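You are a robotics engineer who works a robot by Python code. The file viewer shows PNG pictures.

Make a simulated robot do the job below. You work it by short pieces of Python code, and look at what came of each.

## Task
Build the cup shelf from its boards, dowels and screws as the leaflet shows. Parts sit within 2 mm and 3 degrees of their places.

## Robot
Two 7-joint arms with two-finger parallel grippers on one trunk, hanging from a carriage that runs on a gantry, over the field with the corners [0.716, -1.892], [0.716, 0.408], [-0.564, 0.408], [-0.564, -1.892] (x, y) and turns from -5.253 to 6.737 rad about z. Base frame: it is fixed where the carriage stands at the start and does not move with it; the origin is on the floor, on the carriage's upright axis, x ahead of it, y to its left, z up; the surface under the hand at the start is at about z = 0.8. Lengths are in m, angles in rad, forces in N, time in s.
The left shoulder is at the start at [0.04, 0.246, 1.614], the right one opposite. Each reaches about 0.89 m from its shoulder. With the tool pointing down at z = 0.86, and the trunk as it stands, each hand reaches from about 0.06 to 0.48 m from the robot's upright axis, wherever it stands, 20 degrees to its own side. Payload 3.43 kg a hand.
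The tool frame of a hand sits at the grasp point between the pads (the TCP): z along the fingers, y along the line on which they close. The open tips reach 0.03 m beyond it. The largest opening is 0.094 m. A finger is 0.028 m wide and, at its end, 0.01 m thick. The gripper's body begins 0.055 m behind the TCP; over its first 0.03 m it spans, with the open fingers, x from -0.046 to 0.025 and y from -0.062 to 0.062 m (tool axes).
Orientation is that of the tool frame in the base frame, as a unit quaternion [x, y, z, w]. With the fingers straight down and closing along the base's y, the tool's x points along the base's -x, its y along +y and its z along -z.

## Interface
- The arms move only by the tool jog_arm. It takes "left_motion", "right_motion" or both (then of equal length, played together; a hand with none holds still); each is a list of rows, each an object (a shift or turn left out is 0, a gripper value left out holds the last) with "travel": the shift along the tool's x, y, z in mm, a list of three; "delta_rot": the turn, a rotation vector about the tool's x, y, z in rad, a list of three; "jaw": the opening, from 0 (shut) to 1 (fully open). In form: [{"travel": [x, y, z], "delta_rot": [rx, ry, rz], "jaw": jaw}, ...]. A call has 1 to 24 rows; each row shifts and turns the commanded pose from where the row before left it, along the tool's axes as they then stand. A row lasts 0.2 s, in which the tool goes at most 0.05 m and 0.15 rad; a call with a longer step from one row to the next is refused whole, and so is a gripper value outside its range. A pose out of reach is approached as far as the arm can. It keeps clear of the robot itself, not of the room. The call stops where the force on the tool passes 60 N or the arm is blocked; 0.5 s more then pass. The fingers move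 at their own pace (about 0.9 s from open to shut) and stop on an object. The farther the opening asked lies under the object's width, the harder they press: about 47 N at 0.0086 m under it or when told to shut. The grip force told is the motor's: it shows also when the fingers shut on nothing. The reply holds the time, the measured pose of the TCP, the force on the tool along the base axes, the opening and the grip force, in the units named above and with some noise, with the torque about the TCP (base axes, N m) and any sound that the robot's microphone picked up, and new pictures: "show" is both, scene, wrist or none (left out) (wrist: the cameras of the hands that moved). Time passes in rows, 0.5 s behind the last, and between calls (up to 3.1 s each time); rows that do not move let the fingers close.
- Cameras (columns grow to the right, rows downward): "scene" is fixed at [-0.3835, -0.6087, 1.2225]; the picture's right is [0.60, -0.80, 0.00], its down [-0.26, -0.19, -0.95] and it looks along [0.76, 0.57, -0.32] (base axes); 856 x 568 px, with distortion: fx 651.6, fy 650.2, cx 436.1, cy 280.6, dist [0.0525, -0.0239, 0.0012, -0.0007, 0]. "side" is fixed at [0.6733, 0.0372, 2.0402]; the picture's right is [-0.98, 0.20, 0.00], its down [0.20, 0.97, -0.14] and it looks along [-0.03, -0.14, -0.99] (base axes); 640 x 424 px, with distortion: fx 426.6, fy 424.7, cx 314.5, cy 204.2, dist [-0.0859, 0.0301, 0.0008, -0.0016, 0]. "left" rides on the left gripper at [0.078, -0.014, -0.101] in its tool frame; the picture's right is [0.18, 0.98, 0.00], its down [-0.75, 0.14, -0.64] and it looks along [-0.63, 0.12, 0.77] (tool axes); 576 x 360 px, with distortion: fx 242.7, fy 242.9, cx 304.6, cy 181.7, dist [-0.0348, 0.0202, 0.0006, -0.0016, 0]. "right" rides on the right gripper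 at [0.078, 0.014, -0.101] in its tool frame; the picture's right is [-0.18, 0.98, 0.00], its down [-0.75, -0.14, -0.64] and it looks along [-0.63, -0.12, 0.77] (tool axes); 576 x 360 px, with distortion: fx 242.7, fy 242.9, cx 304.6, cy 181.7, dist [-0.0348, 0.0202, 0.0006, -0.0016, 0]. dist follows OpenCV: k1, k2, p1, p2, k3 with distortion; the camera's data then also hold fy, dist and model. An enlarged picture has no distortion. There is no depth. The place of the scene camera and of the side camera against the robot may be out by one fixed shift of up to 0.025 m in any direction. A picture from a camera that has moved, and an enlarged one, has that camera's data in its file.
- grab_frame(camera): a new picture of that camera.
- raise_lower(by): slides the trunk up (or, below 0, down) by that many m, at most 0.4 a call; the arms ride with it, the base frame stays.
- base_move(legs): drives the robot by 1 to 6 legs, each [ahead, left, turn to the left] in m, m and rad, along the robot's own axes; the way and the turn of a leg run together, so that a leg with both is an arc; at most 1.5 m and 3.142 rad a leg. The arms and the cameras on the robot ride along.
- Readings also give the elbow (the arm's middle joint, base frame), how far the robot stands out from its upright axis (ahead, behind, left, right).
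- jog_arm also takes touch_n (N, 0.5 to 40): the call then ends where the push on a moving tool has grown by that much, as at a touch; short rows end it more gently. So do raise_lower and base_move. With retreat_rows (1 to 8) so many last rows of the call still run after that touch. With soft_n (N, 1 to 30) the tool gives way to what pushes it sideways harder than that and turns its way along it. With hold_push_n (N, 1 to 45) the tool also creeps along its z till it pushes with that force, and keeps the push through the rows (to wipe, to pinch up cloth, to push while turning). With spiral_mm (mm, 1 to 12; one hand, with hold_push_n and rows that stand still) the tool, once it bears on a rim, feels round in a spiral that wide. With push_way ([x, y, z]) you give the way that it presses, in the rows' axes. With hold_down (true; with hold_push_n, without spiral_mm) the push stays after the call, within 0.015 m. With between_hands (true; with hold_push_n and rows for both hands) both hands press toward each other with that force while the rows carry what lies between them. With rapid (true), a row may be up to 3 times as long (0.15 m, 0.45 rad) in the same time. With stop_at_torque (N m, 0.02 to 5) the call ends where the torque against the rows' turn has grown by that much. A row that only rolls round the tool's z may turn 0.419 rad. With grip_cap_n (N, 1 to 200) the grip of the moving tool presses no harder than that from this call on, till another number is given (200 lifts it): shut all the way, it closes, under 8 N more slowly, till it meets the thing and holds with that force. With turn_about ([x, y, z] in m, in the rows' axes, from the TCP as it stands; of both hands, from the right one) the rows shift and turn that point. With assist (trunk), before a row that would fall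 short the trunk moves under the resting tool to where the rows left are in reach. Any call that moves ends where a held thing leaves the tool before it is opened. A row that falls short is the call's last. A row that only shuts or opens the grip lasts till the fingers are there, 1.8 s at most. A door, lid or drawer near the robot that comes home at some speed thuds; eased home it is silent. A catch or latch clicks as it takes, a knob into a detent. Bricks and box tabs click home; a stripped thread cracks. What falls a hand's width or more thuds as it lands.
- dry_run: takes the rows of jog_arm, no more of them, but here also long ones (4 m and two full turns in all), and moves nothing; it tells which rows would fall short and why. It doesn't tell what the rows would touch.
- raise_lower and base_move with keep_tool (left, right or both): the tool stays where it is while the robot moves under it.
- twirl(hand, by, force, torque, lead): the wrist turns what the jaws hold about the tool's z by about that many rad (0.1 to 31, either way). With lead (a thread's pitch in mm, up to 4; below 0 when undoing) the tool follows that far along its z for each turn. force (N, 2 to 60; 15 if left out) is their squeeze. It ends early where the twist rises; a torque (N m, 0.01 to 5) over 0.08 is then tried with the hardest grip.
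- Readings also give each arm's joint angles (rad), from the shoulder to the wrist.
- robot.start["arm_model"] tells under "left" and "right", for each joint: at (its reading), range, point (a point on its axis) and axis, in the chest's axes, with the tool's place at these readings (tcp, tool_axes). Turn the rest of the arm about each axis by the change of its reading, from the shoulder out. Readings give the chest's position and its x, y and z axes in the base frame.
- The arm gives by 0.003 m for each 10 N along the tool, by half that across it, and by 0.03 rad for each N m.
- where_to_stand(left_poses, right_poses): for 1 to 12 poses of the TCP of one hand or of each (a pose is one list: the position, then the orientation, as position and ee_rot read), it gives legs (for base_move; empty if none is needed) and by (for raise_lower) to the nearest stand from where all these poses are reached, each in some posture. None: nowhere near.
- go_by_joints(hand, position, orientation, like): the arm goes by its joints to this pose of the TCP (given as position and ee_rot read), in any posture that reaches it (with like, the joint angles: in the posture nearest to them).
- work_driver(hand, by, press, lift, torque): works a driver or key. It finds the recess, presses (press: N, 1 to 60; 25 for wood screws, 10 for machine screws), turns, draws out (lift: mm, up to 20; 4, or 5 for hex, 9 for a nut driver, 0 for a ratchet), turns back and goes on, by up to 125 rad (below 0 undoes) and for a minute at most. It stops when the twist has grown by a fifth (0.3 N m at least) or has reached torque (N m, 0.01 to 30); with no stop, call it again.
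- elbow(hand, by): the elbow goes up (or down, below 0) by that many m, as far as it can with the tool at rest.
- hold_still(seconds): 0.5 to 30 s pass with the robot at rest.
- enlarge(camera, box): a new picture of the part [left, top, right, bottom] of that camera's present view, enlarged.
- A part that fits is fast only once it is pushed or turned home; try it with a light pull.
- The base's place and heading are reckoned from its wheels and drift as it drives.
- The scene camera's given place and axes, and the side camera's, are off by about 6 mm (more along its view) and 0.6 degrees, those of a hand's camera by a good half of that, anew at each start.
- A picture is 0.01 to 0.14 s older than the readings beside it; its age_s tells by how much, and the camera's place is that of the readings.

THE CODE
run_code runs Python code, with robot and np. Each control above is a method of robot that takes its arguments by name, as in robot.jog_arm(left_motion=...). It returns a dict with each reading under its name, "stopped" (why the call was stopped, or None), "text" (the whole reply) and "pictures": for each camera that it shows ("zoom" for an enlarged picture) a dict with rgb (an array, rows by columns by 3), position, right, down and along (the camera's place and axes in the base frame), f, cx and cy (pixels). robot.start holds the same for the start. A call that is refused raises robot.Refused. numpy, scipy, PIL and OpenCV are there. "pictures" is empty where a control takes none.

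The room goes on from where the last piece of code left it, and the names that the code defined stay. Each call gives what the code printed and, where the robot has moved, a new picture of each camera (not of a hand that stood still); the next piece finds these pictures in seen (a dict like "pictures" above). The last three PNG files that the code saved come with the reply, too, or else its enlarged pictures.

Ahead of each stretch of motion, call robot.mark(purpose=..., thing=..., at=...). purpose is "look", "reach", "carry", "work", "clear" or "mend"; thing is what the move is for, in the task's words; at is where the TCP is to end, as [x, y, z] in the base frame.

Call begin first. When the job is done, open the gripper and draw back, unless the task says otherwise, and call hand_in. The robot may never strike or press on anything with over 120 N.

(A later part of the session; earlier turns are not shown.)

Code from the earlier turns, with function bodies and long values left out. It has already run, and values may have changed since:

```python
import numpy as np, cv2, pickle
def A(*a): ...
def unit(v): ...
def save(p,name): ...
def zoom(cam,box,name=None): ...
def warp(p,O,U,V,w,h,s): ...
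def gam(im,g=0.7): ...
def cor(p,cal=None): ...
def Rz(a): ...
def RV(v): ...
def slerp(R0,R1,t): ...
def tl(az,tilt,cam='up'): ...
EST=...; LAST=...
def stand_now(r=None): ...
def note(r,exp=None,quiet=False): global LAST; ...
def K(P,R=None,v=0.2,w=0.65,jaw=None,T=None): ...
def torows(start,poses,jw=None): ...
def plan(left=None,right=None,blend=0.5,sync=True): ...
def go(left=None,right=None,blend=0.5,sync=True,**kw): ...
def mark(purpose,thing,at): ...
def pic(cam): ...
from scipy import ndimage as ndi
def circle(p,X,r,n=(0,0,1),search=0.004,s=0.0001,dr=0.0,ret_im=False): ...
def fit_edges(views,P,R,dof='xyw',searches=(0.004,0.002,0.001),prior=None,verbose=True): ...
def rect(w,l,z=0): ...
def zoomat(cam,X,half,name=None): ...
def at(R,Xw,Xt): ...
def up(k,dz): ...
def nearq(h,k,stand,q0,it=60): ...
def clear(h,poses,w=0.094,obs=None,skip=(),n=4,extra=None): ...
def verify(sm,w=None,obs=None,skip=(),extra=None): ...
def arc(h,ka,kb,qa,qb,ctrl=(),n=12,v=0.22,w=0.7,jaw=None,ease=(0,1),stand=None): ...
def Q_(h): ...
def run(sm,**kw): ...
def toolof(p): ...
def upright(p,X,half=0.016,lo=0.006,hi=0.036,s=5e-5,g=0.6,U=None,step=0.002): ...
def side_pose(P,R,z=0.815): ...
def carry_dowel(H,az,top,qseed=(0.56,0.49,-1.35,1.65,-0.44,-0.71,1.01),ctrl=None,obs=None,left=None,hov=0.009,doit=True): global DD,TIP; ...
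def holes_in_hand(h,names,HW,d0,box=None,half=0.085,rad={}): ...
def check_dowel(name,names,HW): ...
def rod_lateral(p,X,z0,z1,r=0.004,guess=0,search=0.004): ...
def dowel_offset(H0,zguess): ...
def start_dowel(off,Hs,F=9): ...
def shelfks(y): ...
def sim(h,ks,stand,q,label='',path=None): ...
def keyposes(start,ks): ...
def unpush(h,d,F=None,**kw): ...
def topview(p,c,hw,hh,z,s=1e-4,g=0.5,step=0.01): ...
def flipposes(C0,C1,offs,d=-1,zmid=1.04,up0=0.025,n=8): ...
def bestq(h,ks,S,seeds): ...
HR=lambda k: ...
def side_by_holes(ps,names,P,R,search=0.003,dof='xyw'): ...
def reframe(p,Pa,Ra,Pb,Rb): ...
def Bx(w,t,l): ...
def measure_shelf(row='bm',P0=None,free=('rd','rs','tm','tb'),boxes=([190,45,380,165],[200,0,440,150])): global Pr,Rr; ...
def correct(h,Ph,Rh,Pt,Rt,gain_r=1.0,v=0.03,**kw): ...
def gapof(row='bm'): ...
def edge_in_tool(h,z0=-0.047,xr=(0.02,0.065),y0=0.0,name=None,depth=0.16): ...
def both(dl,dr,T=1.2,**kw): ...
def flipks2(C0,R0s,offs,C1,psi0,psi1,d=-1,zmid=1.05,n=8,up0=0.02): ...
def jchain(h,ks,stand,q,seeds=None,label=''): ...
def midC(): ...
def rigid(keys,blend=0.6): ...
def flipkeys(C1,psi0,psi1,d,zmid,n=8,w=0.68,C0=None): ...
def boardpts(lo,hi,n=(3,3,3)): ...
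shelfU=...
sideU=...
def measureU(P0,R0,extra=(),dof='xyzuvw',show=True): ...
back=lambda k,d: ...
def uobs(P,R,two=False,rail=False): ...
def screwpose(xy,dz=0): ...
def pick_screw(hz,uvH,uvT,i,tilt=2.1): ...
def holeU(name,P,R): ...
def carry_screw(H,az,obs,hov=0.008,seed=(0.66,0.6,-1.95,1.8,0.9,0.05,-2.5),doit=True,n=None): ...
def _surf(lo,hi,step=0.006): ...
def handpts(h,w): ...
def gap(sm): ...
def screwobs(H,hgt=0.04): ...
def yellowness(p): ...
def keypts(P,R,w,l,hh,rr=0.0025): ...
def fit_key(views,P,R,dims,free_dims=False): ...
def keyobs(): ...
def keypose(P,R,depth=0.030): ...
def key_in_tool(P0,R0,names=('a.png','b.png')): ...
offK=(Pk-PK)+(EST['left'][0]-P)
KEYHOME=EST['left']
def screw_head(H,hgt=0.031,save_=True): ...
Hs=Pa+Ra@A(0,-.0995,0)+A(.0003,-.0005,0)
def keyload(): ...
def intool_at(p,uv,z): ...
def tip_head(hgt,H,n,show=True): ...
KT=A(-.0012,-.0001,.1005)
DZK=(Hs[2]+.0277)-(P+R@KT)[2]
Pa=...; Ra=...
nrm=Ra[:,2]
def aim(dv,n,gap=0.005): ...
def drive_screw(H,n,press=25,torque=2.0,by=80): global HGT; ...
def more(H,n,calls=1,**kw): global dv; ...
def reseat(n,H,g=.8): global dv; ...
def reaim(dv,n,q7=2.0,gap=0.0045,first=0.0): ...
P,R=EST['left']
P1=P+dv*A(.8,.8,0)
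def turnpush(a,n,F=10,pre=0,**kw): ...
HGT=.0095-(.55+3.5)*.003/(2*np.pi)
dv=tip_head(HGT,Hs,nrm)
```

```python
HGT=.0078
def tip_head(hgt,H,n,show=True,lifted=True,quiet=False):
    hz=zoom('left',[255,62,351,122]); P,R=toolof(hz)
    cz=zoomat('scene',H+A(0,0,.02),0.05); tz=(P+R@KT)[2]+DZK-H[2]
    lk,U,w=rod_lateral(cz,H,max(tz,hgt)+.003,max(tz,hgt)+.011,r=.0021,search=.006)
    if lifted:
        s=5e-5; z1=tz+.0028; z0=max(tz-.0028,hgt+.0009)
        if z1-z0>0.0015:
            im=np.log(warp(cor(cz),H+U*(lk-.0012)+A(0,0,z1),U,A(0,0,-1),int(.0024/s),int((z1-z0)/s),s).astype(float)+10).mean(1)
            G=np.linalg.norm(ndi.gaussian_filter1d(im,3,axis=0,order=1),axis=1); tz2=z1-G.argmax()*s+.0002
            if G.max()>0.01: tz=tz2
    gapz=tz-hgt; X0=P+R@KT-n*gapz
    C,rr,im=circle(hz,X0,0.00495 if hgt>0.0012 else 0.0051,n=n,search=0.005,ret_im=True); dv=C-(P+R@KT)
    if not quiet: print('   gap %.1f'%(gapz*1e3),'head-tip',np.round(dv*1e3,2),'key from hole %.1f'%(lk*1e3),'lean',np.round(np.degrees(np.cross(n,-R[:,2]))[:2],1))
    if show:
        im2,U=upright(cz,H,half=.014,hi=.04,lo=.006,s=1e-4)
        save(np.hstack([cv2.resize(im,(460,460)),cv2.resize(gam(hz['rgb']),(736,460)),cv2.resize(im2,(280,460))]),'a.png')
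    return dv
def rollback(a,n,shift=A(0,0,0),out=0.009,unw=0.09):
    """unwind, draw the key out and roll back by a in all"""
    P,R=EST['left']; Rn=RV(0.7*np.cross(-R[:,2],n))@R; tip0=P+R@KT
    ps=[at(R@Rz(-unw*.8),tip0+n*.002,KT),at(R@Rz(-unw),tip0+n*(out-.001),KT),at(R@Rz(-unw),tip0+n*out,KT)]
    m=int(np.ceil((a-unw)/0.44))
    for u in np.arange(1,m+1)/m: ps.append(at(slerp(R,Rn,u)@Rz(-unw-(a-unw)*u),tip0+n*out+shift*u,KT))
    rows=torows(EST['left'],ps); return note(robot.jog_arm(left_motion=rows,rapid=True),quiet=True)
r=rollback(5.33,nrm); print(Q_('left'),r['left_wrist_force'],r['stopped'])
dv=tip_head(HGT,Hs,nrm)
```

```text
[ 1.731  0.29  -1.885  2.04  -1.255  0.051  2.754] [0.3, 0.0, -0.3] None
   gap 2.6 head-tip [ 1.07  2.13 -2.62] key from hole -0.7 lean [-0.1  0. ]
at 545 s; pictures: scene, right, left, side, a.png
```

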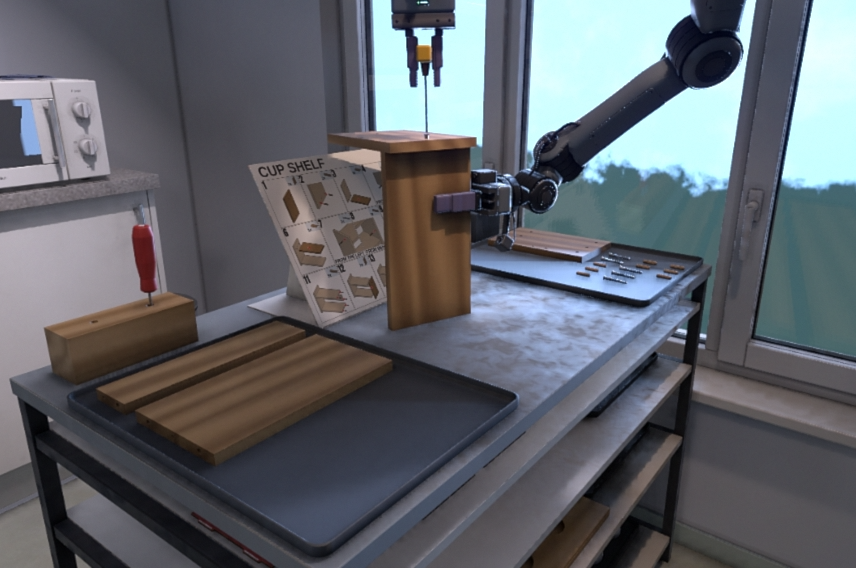

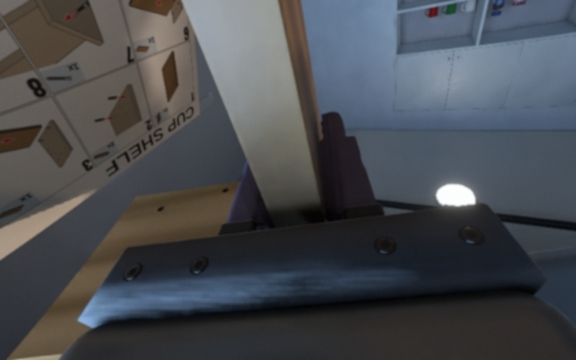

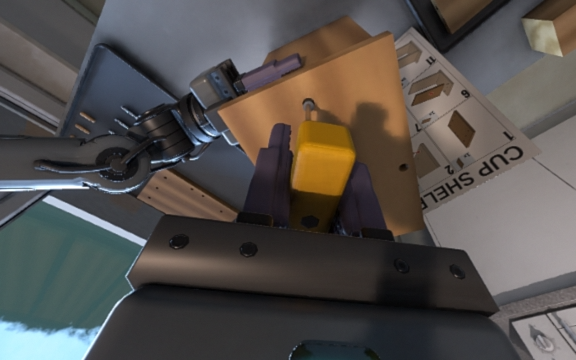

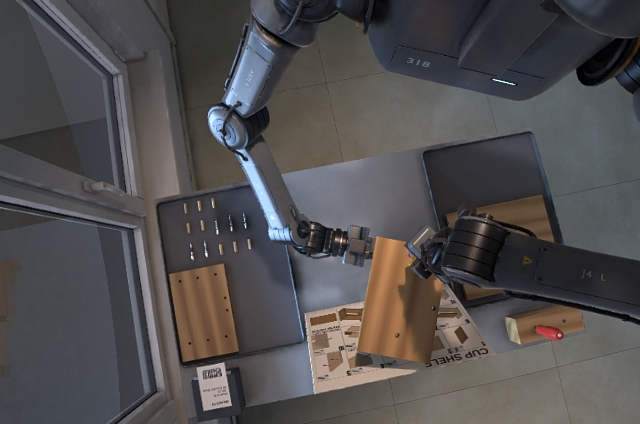

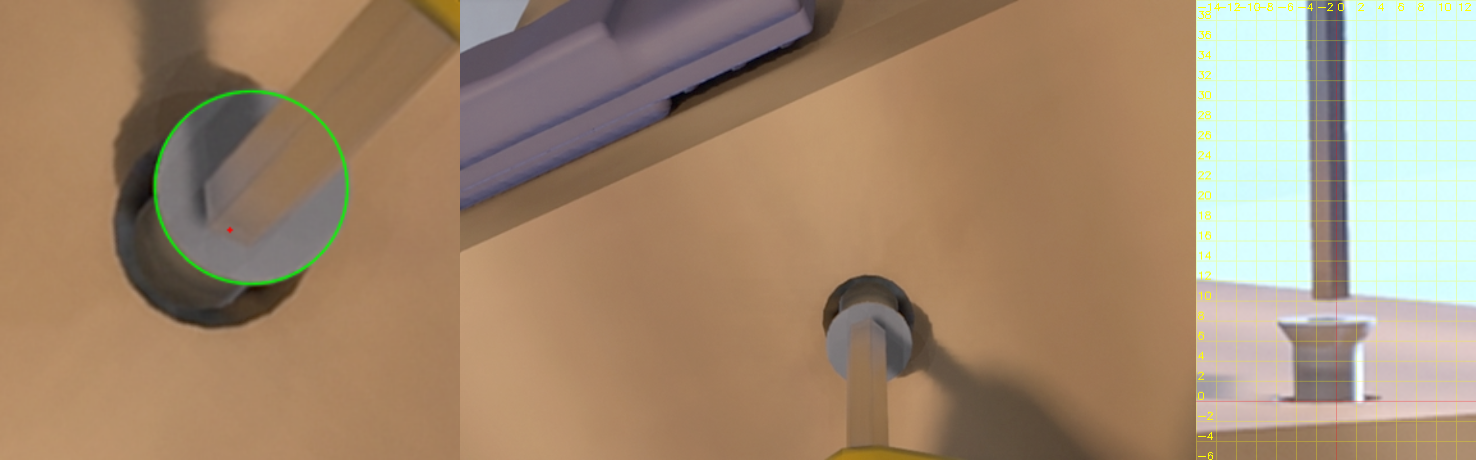

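```python
def tipz(k=4):
    z=[]
    for i in range(k): P,R=toolof(pic('left')); z.append((P+R@KT)[2])
    return np.array(z)
def centre(H,n,tol=0.00045):
    global dv
    tot=np.zeros(3)
    for i in range(3):
        if np.linalg.norm(dv[:2])<tol and -dv[2]<0.0045: break
        d=dv*A(.85,.85,0)+n*min(0,dv[2]+.0025)*(1 if -dv[2]>.0035 else 0); tot+=d*A(1,1,0)
        robot_r=robot.jog_arm(left_motion=[{'travel':[float(x) for x in EST['left'][1].T@d*1e3]}]); note(robot_r,quiet=True)
        dv=tip_head(HGT,H,n,show=False)
    return tot
def engage(n,F=10,Tmin=0.35):
    """press and start the turn; gives the angle used and whether the key is in"""
    z0=tipz().mean(); g=-dv[2]; used=0
    for a,m,pre in ((.36,3,2),(.8,6,0)):
        r=robot.jog_arm(left_motion=[{}]*pre+[{'delta_rot':[0,0,a/m]}]*m,hold_push_n=F,turn_about=[float(x) for x in KT]); note(r,quiet=True); used+=a
        dep=z0-tipz().mean()-g; T=r['left_wrist_torque'][2]; print('   turned %.2f depth %.1f torque %.2f'%(used,dep*1e3,T),r['left_wrist_force'],r['stopped'] or '')
        if T>Tmin or dep>0.0019: return used,True
    return used,False
print(tipz())
tot=centre(Hs,nrm)
used,ok=engage(nrm)
if ok:
    r=turnpush(5.33-used,13,stop_at_torque=0.7); HGT-=(5.236-(0 if used<.5 else .5))*.003/(2*np.pi)
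d2=tip_head(HGT,Hs,nrm,lifted=False); print(HGT)
```

```text
[1.1218 1.1218 1.1218 1.1218]
   gap 2.5 head-tip [ 0.47 -0.27 -2.53] key from hole -1.6 lean [-0.2 -0.1]
   gap 2.5 head-tip [ 0.07  0.13 -2.5 ] key from hole -1.5 lean [-0.2 -0.1]
   turned 0.36 depth 2.4 torque 0.89 [-1.6, 0.7, 7.7] 
L [0.4617 0.0445 1.2154] F [-0.7, 1.4, 8.0] T [0.07, 0.1, 0.96] w 0.0256 46.5 q [ 2.05  0.09 -2.26  2.06 -0.79  0.18 -2.41] 
R [0.4897 0.0274 1.0079] F [0.9, -1.5, -0.1] T [-0.28, 0.66, -0.74] w 0.0201 46.9 q [ 0.4   0.45 -1.17  1.12 -0.59  0.87  0.15] 
t 550.6 stand [ 0.352 -0.298  1.153  1.532] stopped: None ["left joints allow a turn about the tool's z of: [0.698, -5.585]", 'stops so far: 2']
   gap -2.9 head-tip [-0.37  0.18  2.93] key from hole -1.7 lean [0.2 0.2]
0.0052999941539125075
at 551 s; pictures: scene, right, left, side, a.png
```

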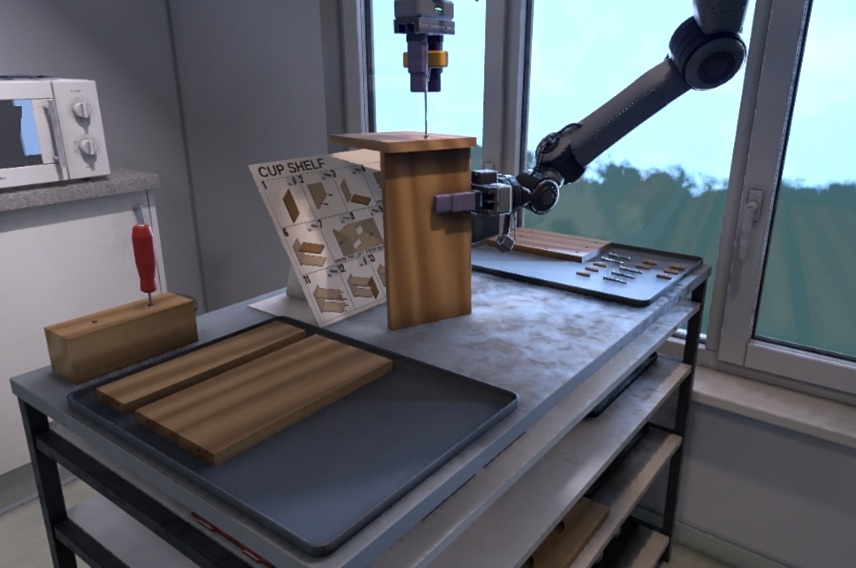

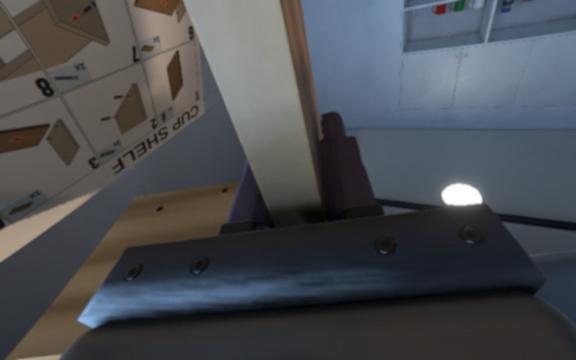

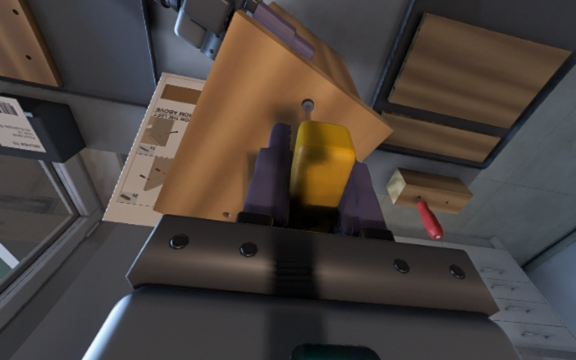

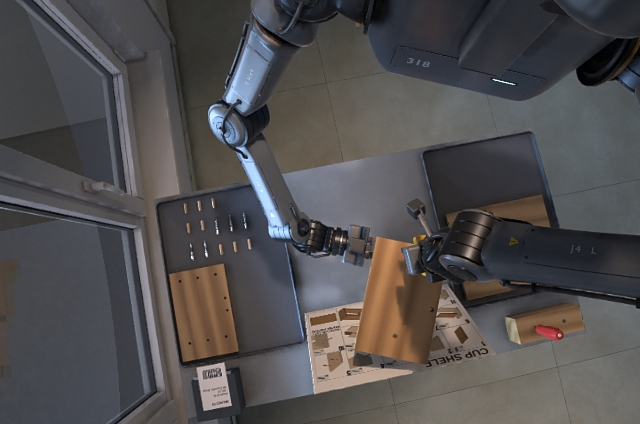

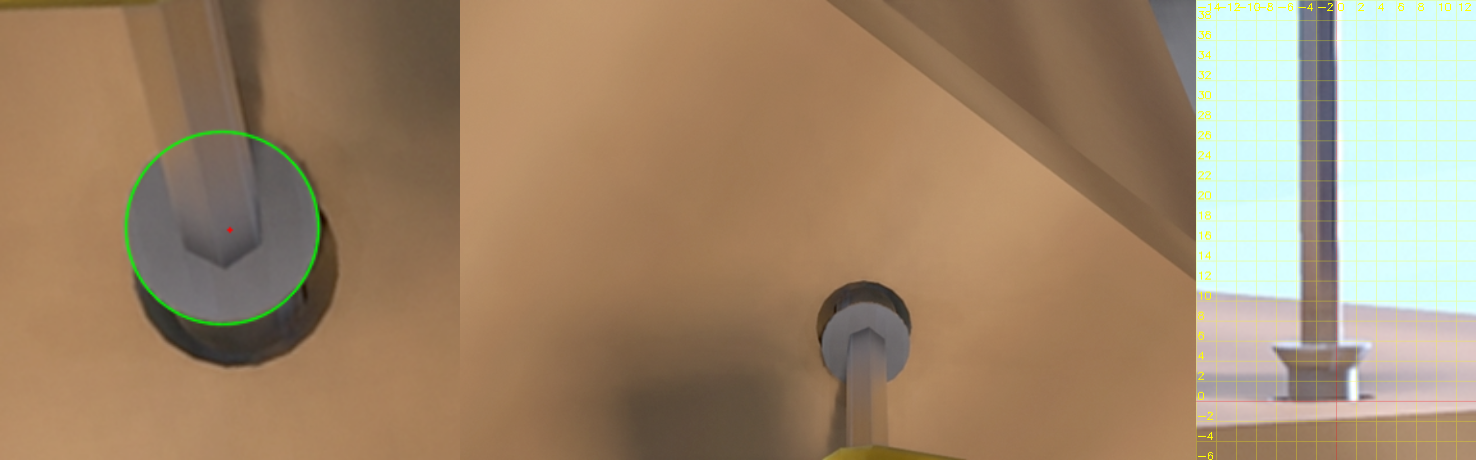

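```python
def tipz(k=1):
    P,R=EST['left']; return np.array([(P+R@KT)[2]])
SHIFT=tot*0.8
def stroke(H,n,amount=5.236,back_=5.33,Tmin=0.35,show=True):
    global HGT,dv,SHIFT
    mark('work','screw',EST['left'][0]-n*.0025)
    r=rollback(back_,n,SHIFT); assert not r['stopped']
    dv=tip_head(HGT,H,n,show=False); assert np.linalg.norm(dv[:2])<0.0048
    tot=centre(H,n); SHIFT=SHIFT+0.6*tot
    used,ok=engage(n,Tmin=Tmin)
    if not ok: print('NOT IN'); dv=tip_head(HGT,H,n,lifted=False); return False
    lost=0 if used<.5 else .5
    a=min(5.33-used,amount+.094-used+lost)
    if a>0.01:
        r=robot.jog_arm(left_motion=[{'delta_rot':[0,0,a/int(np.ceil(a/.41))]}]*int(np.ceil(a/.41)),hold_push_n=10,turn_about=[float(x) for x in KT],stop_at_torque=0.7); note(r,quiet=True)
    HGT-=(used+max(a,0)-.094-lost)*.003/(2*np.pi); r=LAST
    print('stroke: head %.1f'%(HGT*1e3),'F',r['left_wrist_force'],'T',r['left_wrist_torque'],'q',np.round(Q_('left'),2),'t',r['time'],r['stopped'] or '')
    if show: tip_head(HGT,H,n,lifted=False)
    return not r['stopped']
stroke(Hs,nrm)
Pa,Ra=fit_edges([(zoomat('side',Pa,0.23),[rect(.16,.25)[i] for i in (1,2)]),(zoomat('scene',Pa+Ra@A(0,-.06,-.15),0.28),shelfU+sideU)],Pa,Ra,dof='xyzuvw',searches=(0.006,0.003,0.0015))
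```

```text
gap 3.0 head-tip [-1.63 -0.78 -3.01] key from hole -0.8 lean [-0.3  0.1]
   gap 3.5 head-tip [ 0.16 -0.69 -3.47] key from hole -1.9 lean [-0.3 -0. ]
   gap 3.4 head-tip [-0.83  0.41 -3.39] key from hole -0.5 lean [-0.2 -0.1]
   gap 3.2 head-tip [ 0.77 -0.08 -3.22] key from hole -1.0 lean [-0.2 -0.1]
   turned 0.36 depth 2.1 torque 1.01 [0.9, 1.1, 7.8] 
stroke: head 2.8 F [1.7, 1.6, 6.8] T [0.11, -0.07, 1.06] q [ 2.07  0.09 -2.28  2.07 -0.77  0.19 -2.41] t 560.5 
   gap -3.6 head-tip [-0.26 -0.    3.63] key from hole -1.9 lean [ 0.1 -0.2]
fit [0.5013 0.1357 1.1087] rpy [ -2.77   0.04 -23.48] n 333 inl 0.95 med px 0.25
at 561 s; pictures: scene, side, a.png
```

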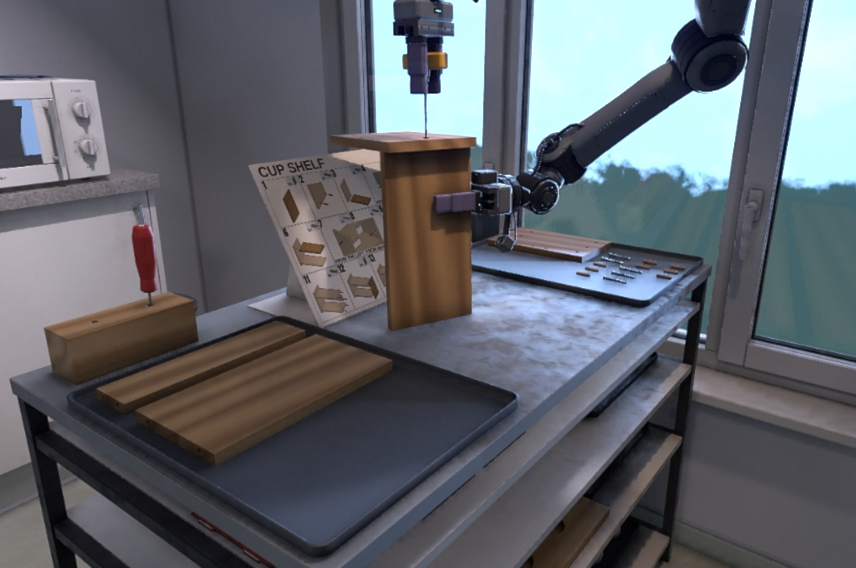

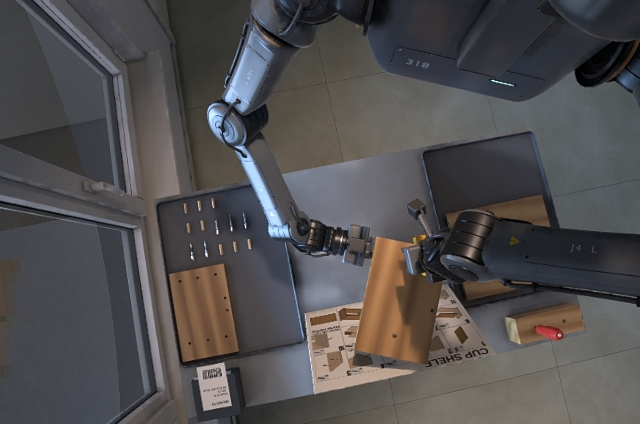

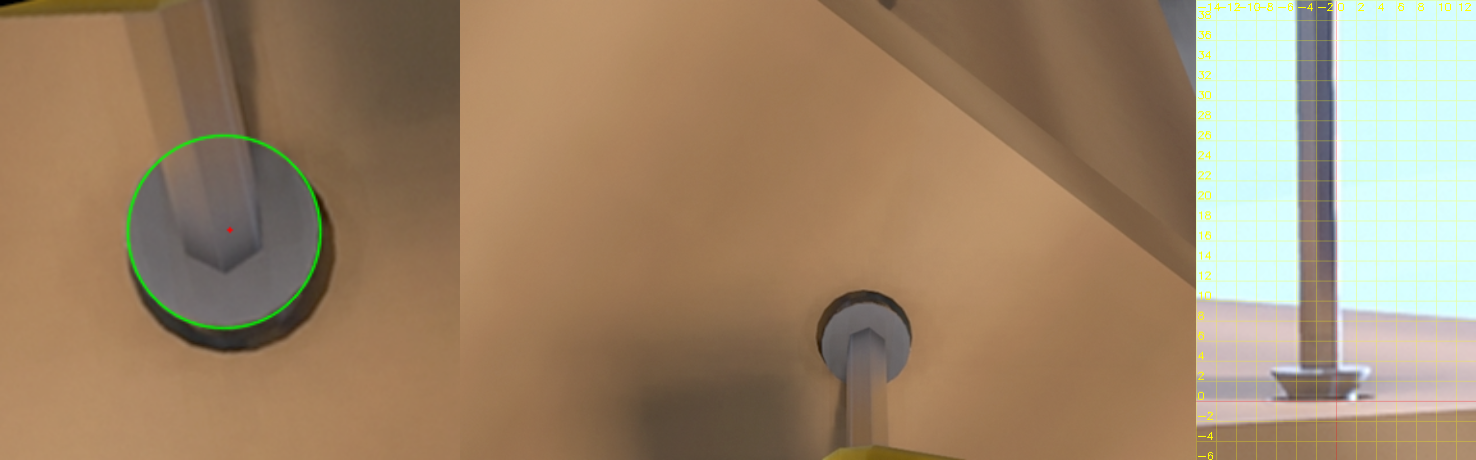

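```python
nrm=unit(Ra[:,2]+nrm); HGT=.0029
def centre(H,n,tol=0.00085):
    global dv
    tot=np.zeros(3)
    for i in range(3):
        if np.linalg.norm(dv[:2])<tol and -dv[2]<0.005: break
        d=dv*A(.75,.75,0)+n*(dv[2]+.003 if -dv[2]>.004 else 0); tot+=d*A(1,1,0)
        note(robot.jog_arm(left_motion=[{'travel':[float(x) for x in EST['left'][1].T@d*1e3]}]),quiet=True)
        dv=tip_head(HGT,H,n,show=False)
    return tot
print(SHIFT)
stroke(Hs,nrm,amount=3.9)
```

```text
[-0.0001  0.0007  0.    ]
   gap 2.5 head-tip [ 0.46 -0.99 -2.48] key from hole -2.3 lean [-0.1  0.1]
   gap 2.4 head-tip [ 0.66 -0.79 -2.43] key from hole -2.0 lean [-0.1  0. ]
   gap 2.3 head-tip [-0.23  0.32 -2.27] key from hole -1.3 lean [-0.2  0. ]
   turned 0.36 depth 3.2 torque 1.07 [-1.0, 0.8, 12.1] 
stroke: head 1.0 F [0.4, 1.1, 8.1] T [0.13, 0.07, 1.09] q [ 1.97  0.16 -2.17  2.04 -0.92  0.16 -1.12] t 568.8 
   gap -1.6 head-tip [-0.88 -0.24  1.61] key from hole -1.6 lean [ 0.1 -0.2]
at 569 s; pictures: scene, left, side, a.png
```

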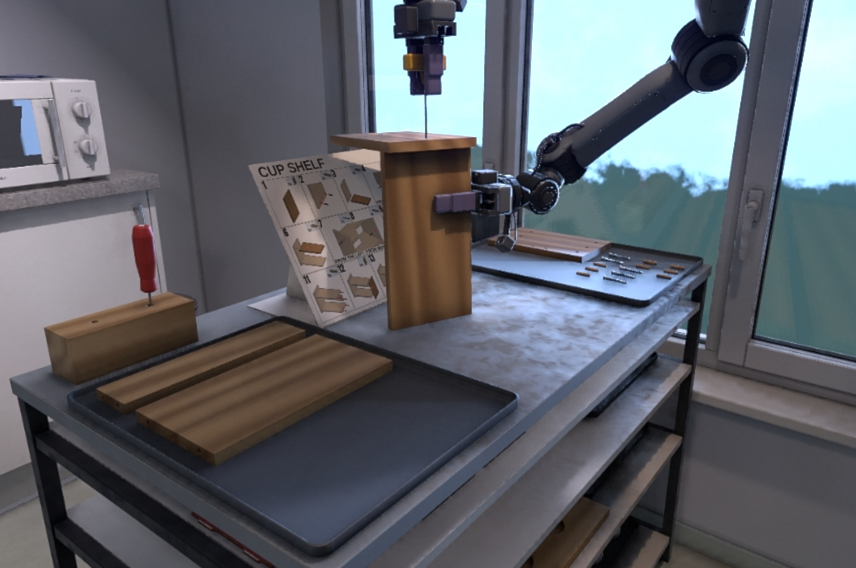

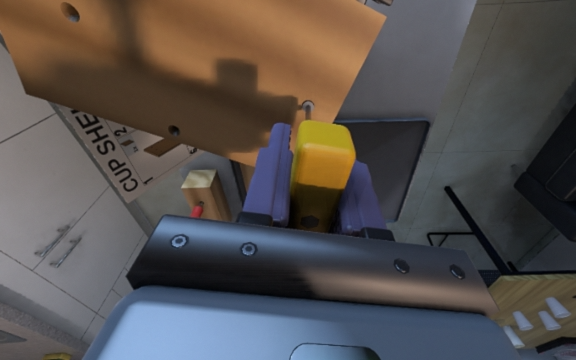

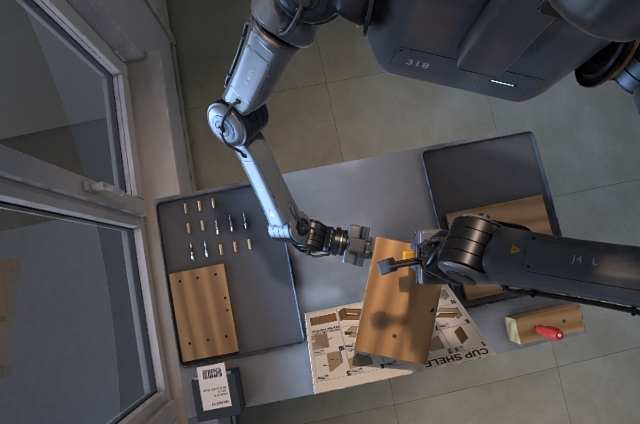

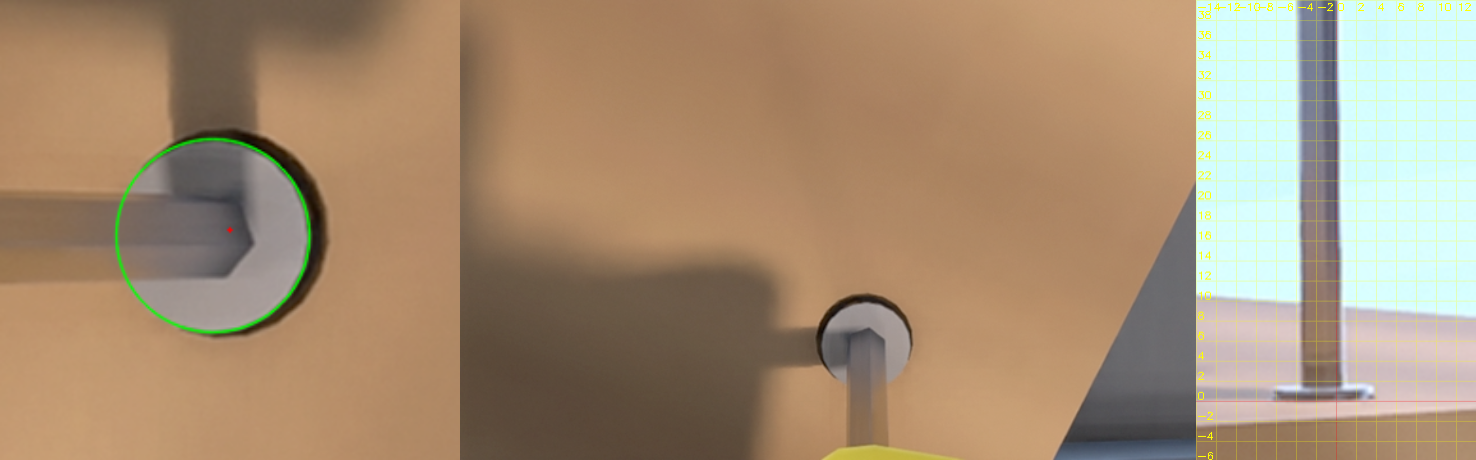

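```python
r=turnpush(1.35,14,stop_at_torque=0.25)
HGT=.0004; d2=tip_head(HGT,Hs,nrm,lifted=False)
```

```text
L [0.463  0.0446 1.2095] F [0.3, 1.5, 8.2] T [0.2, 0.05, 1.15] w 0.0254 46.9 q [ 2.07  0.08 -2.29  2.06 -0.76  0.19 -2.42] 
R [0.4897 0.0269 1.0078] F [0.1, -3.2, 2.2] T [-0.43, 0.34, -0.98] w 0.0201 47.2 q [ 0.39  0.46 -1.16  1.14 -0.59  0.85  0.16] 
t 571.9 stand [ 0.352 -0.3    1.153  1.528] stopped: None ["left joints allow a turn about the tool's z of: [0.698, -5.585]", 'stops so far: 2']
   gap -3.2 head-tip [-0.45  0.31  3.16] key from hole -1.5 lean [ 0.3 -0.2]
at 572 s; pictures: scene, left, side, a.png
```

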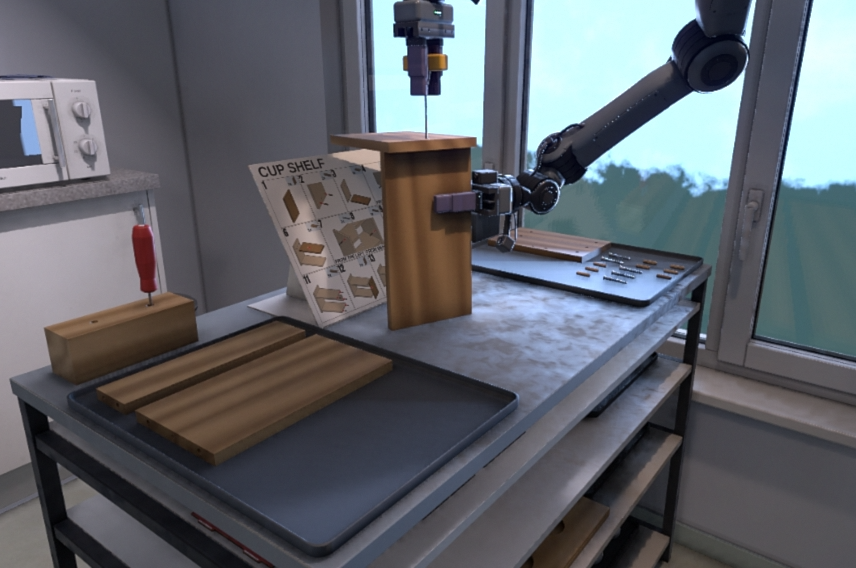

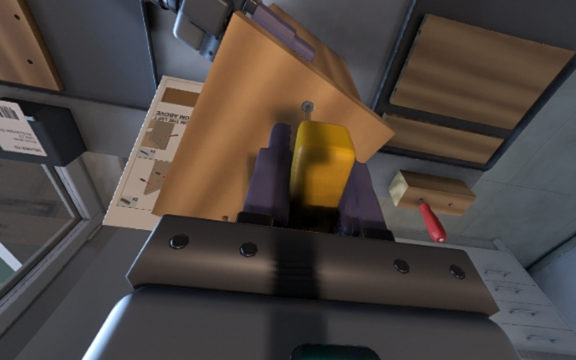

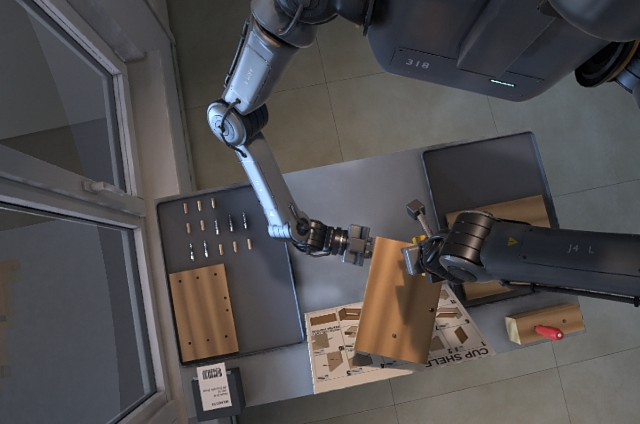

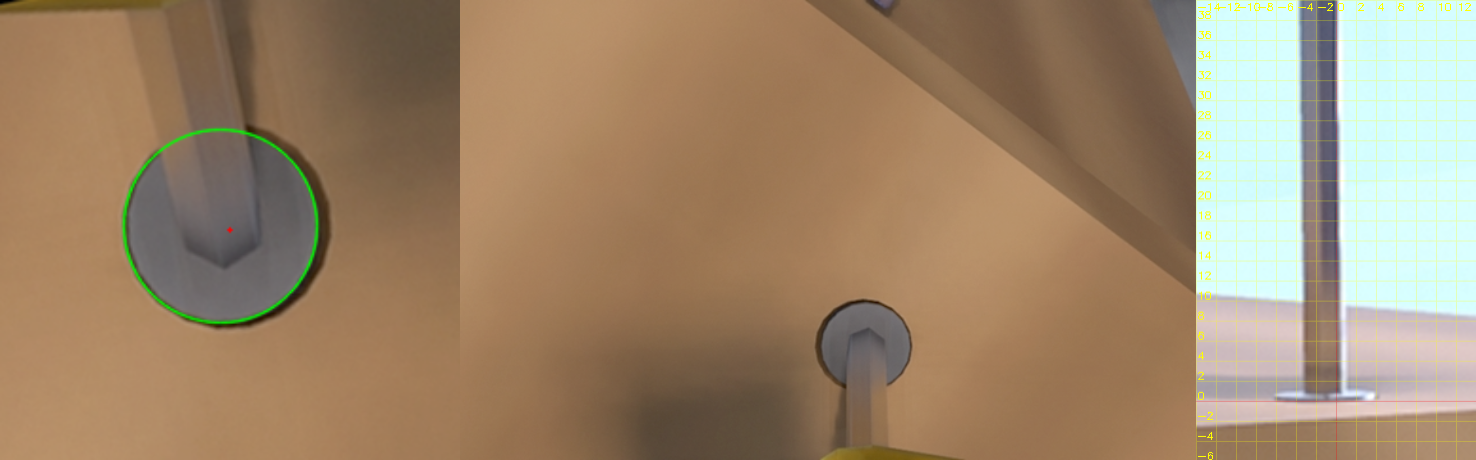

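```python
def lastbite(H,n,back_=3.25,dT=0.3,step=0.06):
    global dv
    mark('work','screw',EST['left'][0]-n*.0005)
    r=rollback(back_,n,SHIFT*.5); dv=tip_head(max(HGT,0),H,n,show=False); assert np.linalg.norm(dv[:2])<0.0048
    centre(H,n); used,ok=engage(n)
    if not ok: return None
    return turnpush(24*step,24,stop_at_torque=dT)
r=lastbite(Hs,nrm); d2=tip_head(0,Hs,nrm,lifted=False)
```

```text
gap 2.7 head-tip [-0.44 -0.39 -2.63] key from hole 0.2 lean [-0.1  0.5]
   turned 0.36 depth 1.2 torque 1.14 [0.5, 1.7, 10.5] 
L [0.4643 0.0483 1.2089] F [1.2, 0.4, -0.6] T [0.07, -0.06, 0.07] w 0.0256 48.0 q [ 1.86  0.22 -2.06  2.02 -1.06  0.11 -0.4 ] 
R [0.4902 0.0267 1.0085] F [-0.3, 0.6, 0.4] T [-0.41, -0.47, -0.03] w 0.0201 46.7 q [ 0.39  0.46 -1.15  1.14 -0.59  0.85  0.16] 
t 579.3 stand [ 0.352 -0.298  1.153  1.528] stopped: stopped in row 14 (left hand): the torque grew by the amount asked; the commanded pose is now the measured one ["left joints allow a turn about the tool's z of: [2.793, -3.491]", 'stops so far: 2', 'stopped in row 14 (left hand): the torque grew by the amount asked; the commanded pose is now the measured one']
   gap -2.9 head-tip [ 0.04 -0.4   2.96] key from hole -2.4 lean [ 0.1 -0.3]
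at 579 s; pictures: scene, right, left, side, a.png
```

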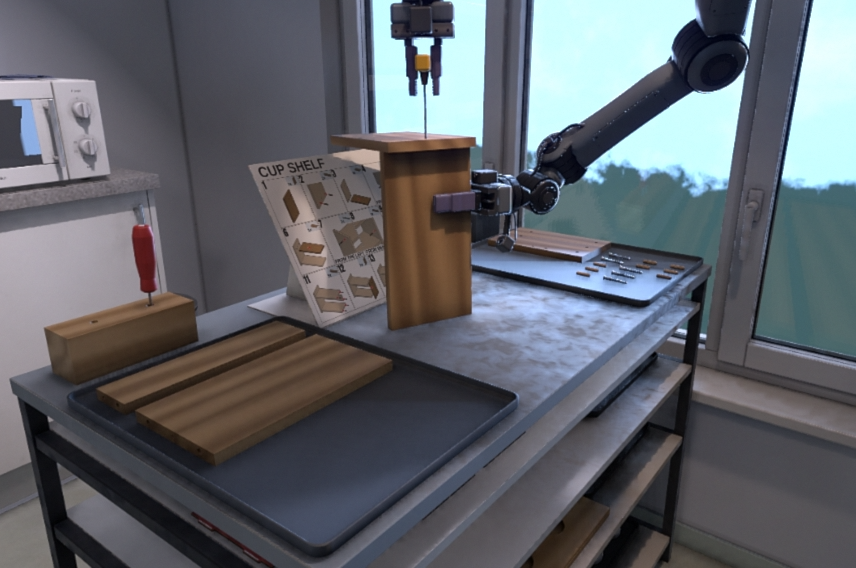

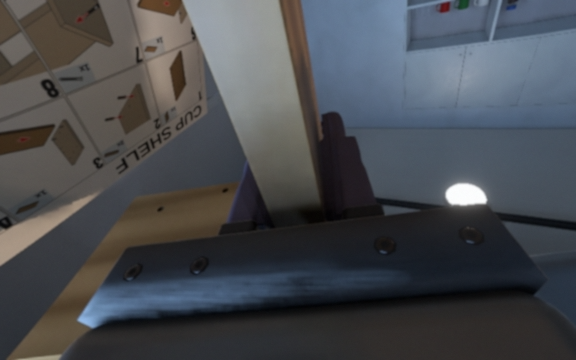

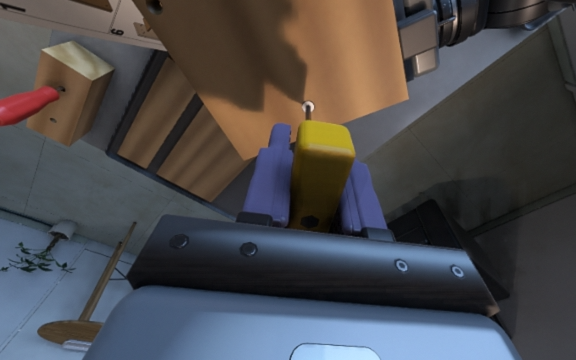

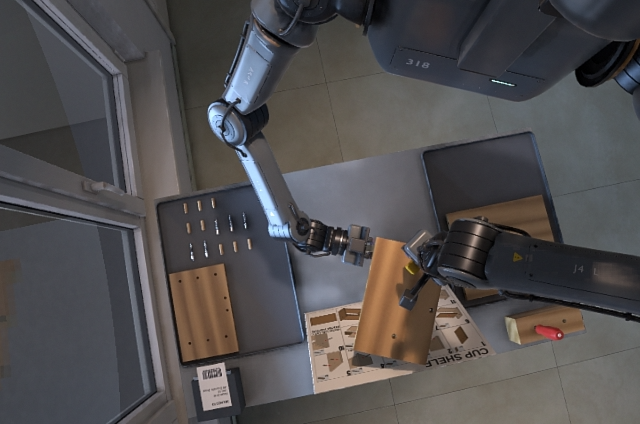

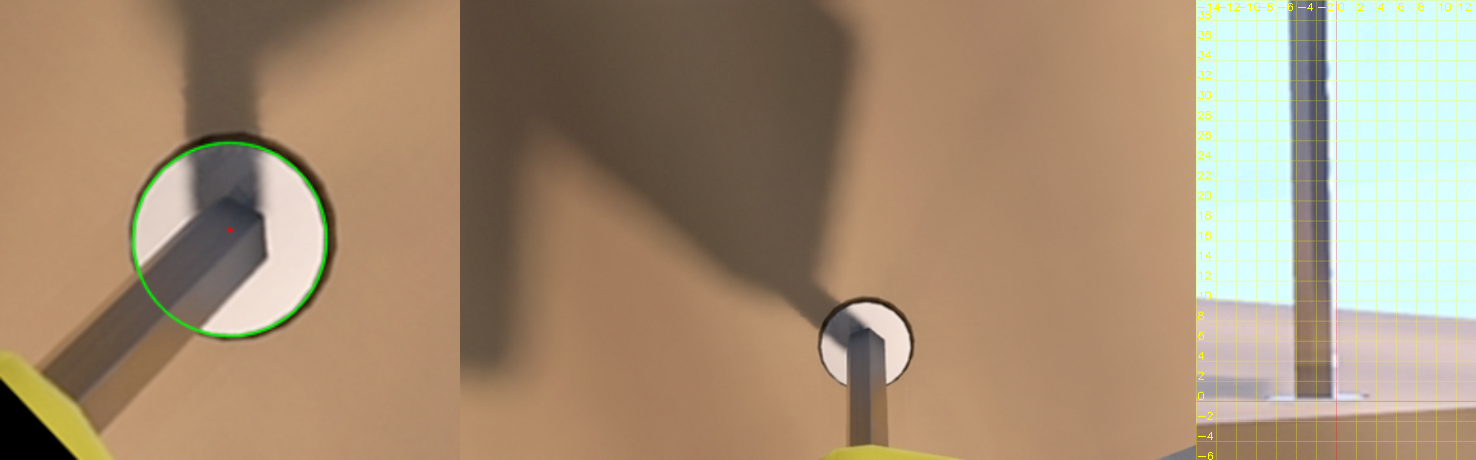

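```python
def snug(Tgoal=1.65,first=0.15,step=0.05,nmax=6):
    tot=0
    for i in range(nmax):
        a=first if i==0 else step; m=3 if i==0 else 1
        r=robot.jog_arm(left_motion=([{}] if i==0 else [])+[{'delta_rot':[0,0,a/m]}]*m,hold_push_n=10,turn_about=[float(x) for x in KT]); note(r,quiet=True); tot+=a
        T=r['left_wrist_torque'][2]; print('turned %.2f torque %.2f'%(tot,T),'holder',r['right_wrist_torque'][2],'w',r['left_grip_width'],[l for l in r['text'].split('\n') if 'sound' in l or 'heard' in l])
        if T>=Tgoal: break
    return T
snug()
d2=tip_head(0,Hs,nrm,lifted=False)
```

```text
turned 0.15 torque 1.61 holder -1.19 w 0.0257 []
turned 0.20 torque 1.82 holder -1.26 w 0.0257 []
   gap -2.7 head-tip [-0.06 -0.4   2.74] key from hole -3.2 lean [ 0.2 -0.5]
at 581 s; pictures: scene, left, side, a.png
```

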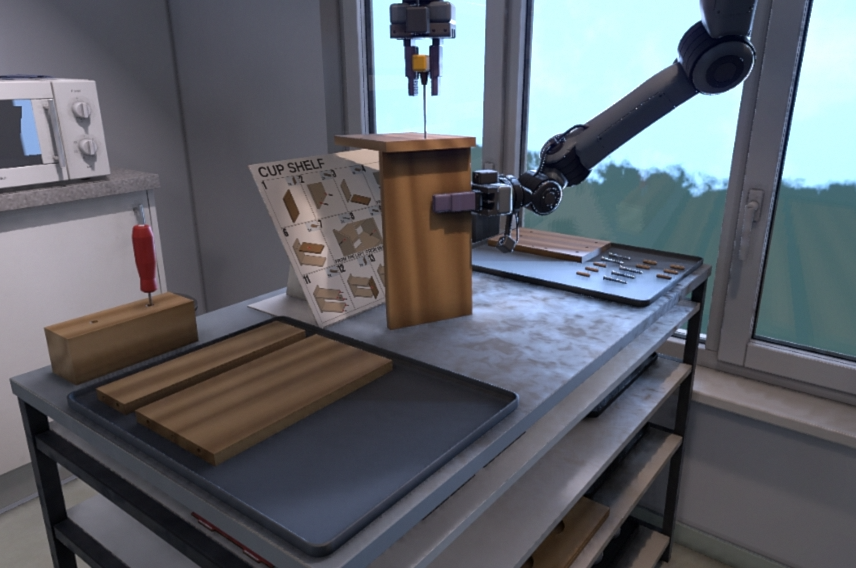

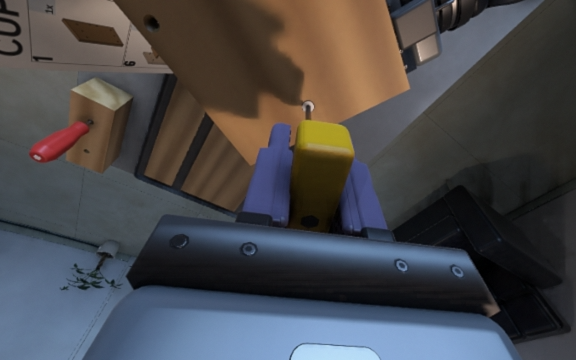

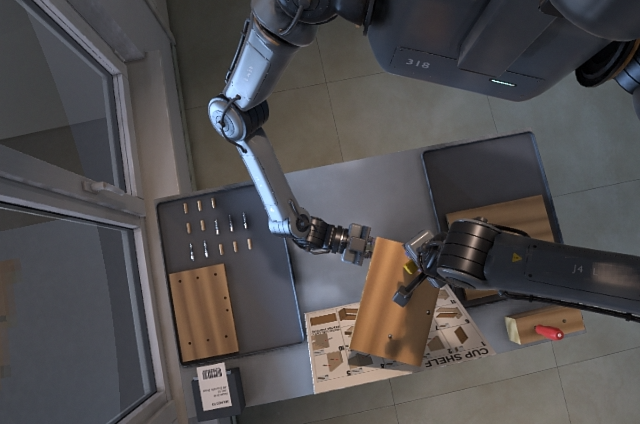

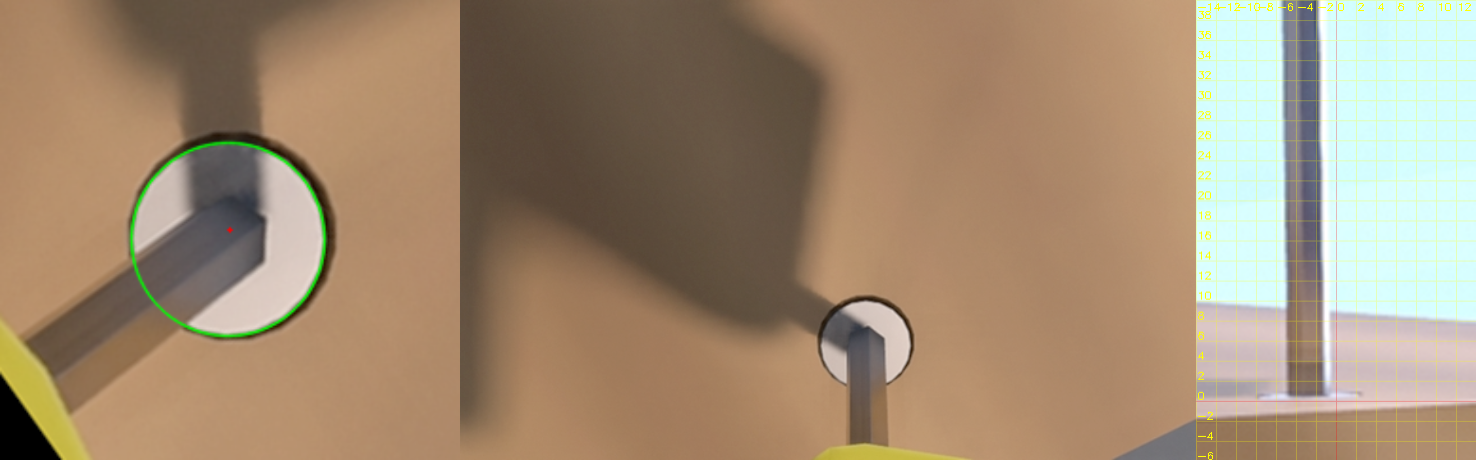

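```python
KH=A(.0228,.3146,.8694)
def key_back(obs,unw=0.17):
    P,R=EST['left']; n=-R[:,2]
    Rb=tl(90,0,'up'); kh=at(Rb,KH+offK+A(0,0,.012),KT)
    k1=at(R@Rz(-unw),P+R@KT+n*.002,KT); k2=up(k1,.035)
    qi,e,m=nearq('left',kh,stand_now(),[1.11,1.03,-1.85,1.07,-0.87,0.12,-1.05])
    ks=[K(k1,T=0.5),K(k2,v=0.07)]+arc('left',k2,up(kh,.02),Q_('left'),qi,ctrl=[k2[0]+A(-.06,.08,.03),A(.22,.28,1.30),kh[0]+A(0,-.03,.19)],w=0.7)+[K(kh,v=0.06)]
    sm=plan(left=ks,blend=0.3); verify(sm,obs=obs,extra={'left':keyload()})
    c=clear('left',sm['left'][0][6:-3],.026,obs,extra=keyload()); print(c); assert c[0][0]>0.012
    mark('carry','hex key',KEYHOME[0]); r=run(sm)
    hz=zoom('left',[255,62,351,122]); P,R=toolof(hz); tip=P+R@KT
    C,rr,im=circle(hz,A(tip[0],tip[1],KH[2]+offK[2]),0.005,search=0.006,dr=0.0005,ret_im=True); print('hole - tip',(C-tip)*1e3,rr)
    cz=zoomat('scene',KH+A(0,0,.02),0.05); im2,U=upright(cz,KH,half=.014,hi=.04,lo=.006,s=1e-4)
    save(np.hstack([cv2.resize(im,(460,460)),cv2.resize(gam(hz['rgb']),(736,460)),cv2.resize(im2,(280,460))]),'a.png')
    return C-tip
dk=key_back(uobs(Pa,Ra))
```

```text
left 23 rows; margin 0.22 at 17 q end [ 1.35  0.99 -2.32  1.17 -0.65  0.2  -0.82] elbow z min 1.46
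     [(-0.0035, 'load', 'sideU', 0), (0.0116, 'load', 'block', 22), (0.0122, 'load', 'shelfU', 0), (0.0248, 'load', 'red', 17)]
[(0.0248, 'load', 'red', 11), (0.0409, 'tips', 'red', 13), (0.0461, 'load', 'sideU', 0), (0.0488, 'fingers', 'red', 13)]
L [0.039  0.337  0.9779] F [0.0, -0.4, -1.0] T [0.03, -0.01, -0.01] w 0.0257 46.5 q [ 1.24  0.92 -2.14  1.01 -0.74  0.22 -0.96]  off [15.2 22.8 -4.2] mm [ -7.   4. -58.] mrad
R [0.4905 0.0263 1.0086] F [2.0, 0.1, 0.1] T [-0.19, 0.47, -0.07] w 0.0201 46.8 q [ 0.39  0.46 -1.16  1.13 -0.59  0.86  0.16]  off [-0.2 -0.7  0.1] mm [ 4.  2. 37.] mrad
t 586.3 stand [ 0.35  -0.3    1.153  1.53 ] stopped: None ["left joints allow a turn about the tool's z of: [2.269, -4.538]", 'stops so far: 2']
hole - tip [-0.7    -5.9    -7.4871] 0.0045000000000000005
at 586 s; pictures: scene, right, left, side, a.png
```

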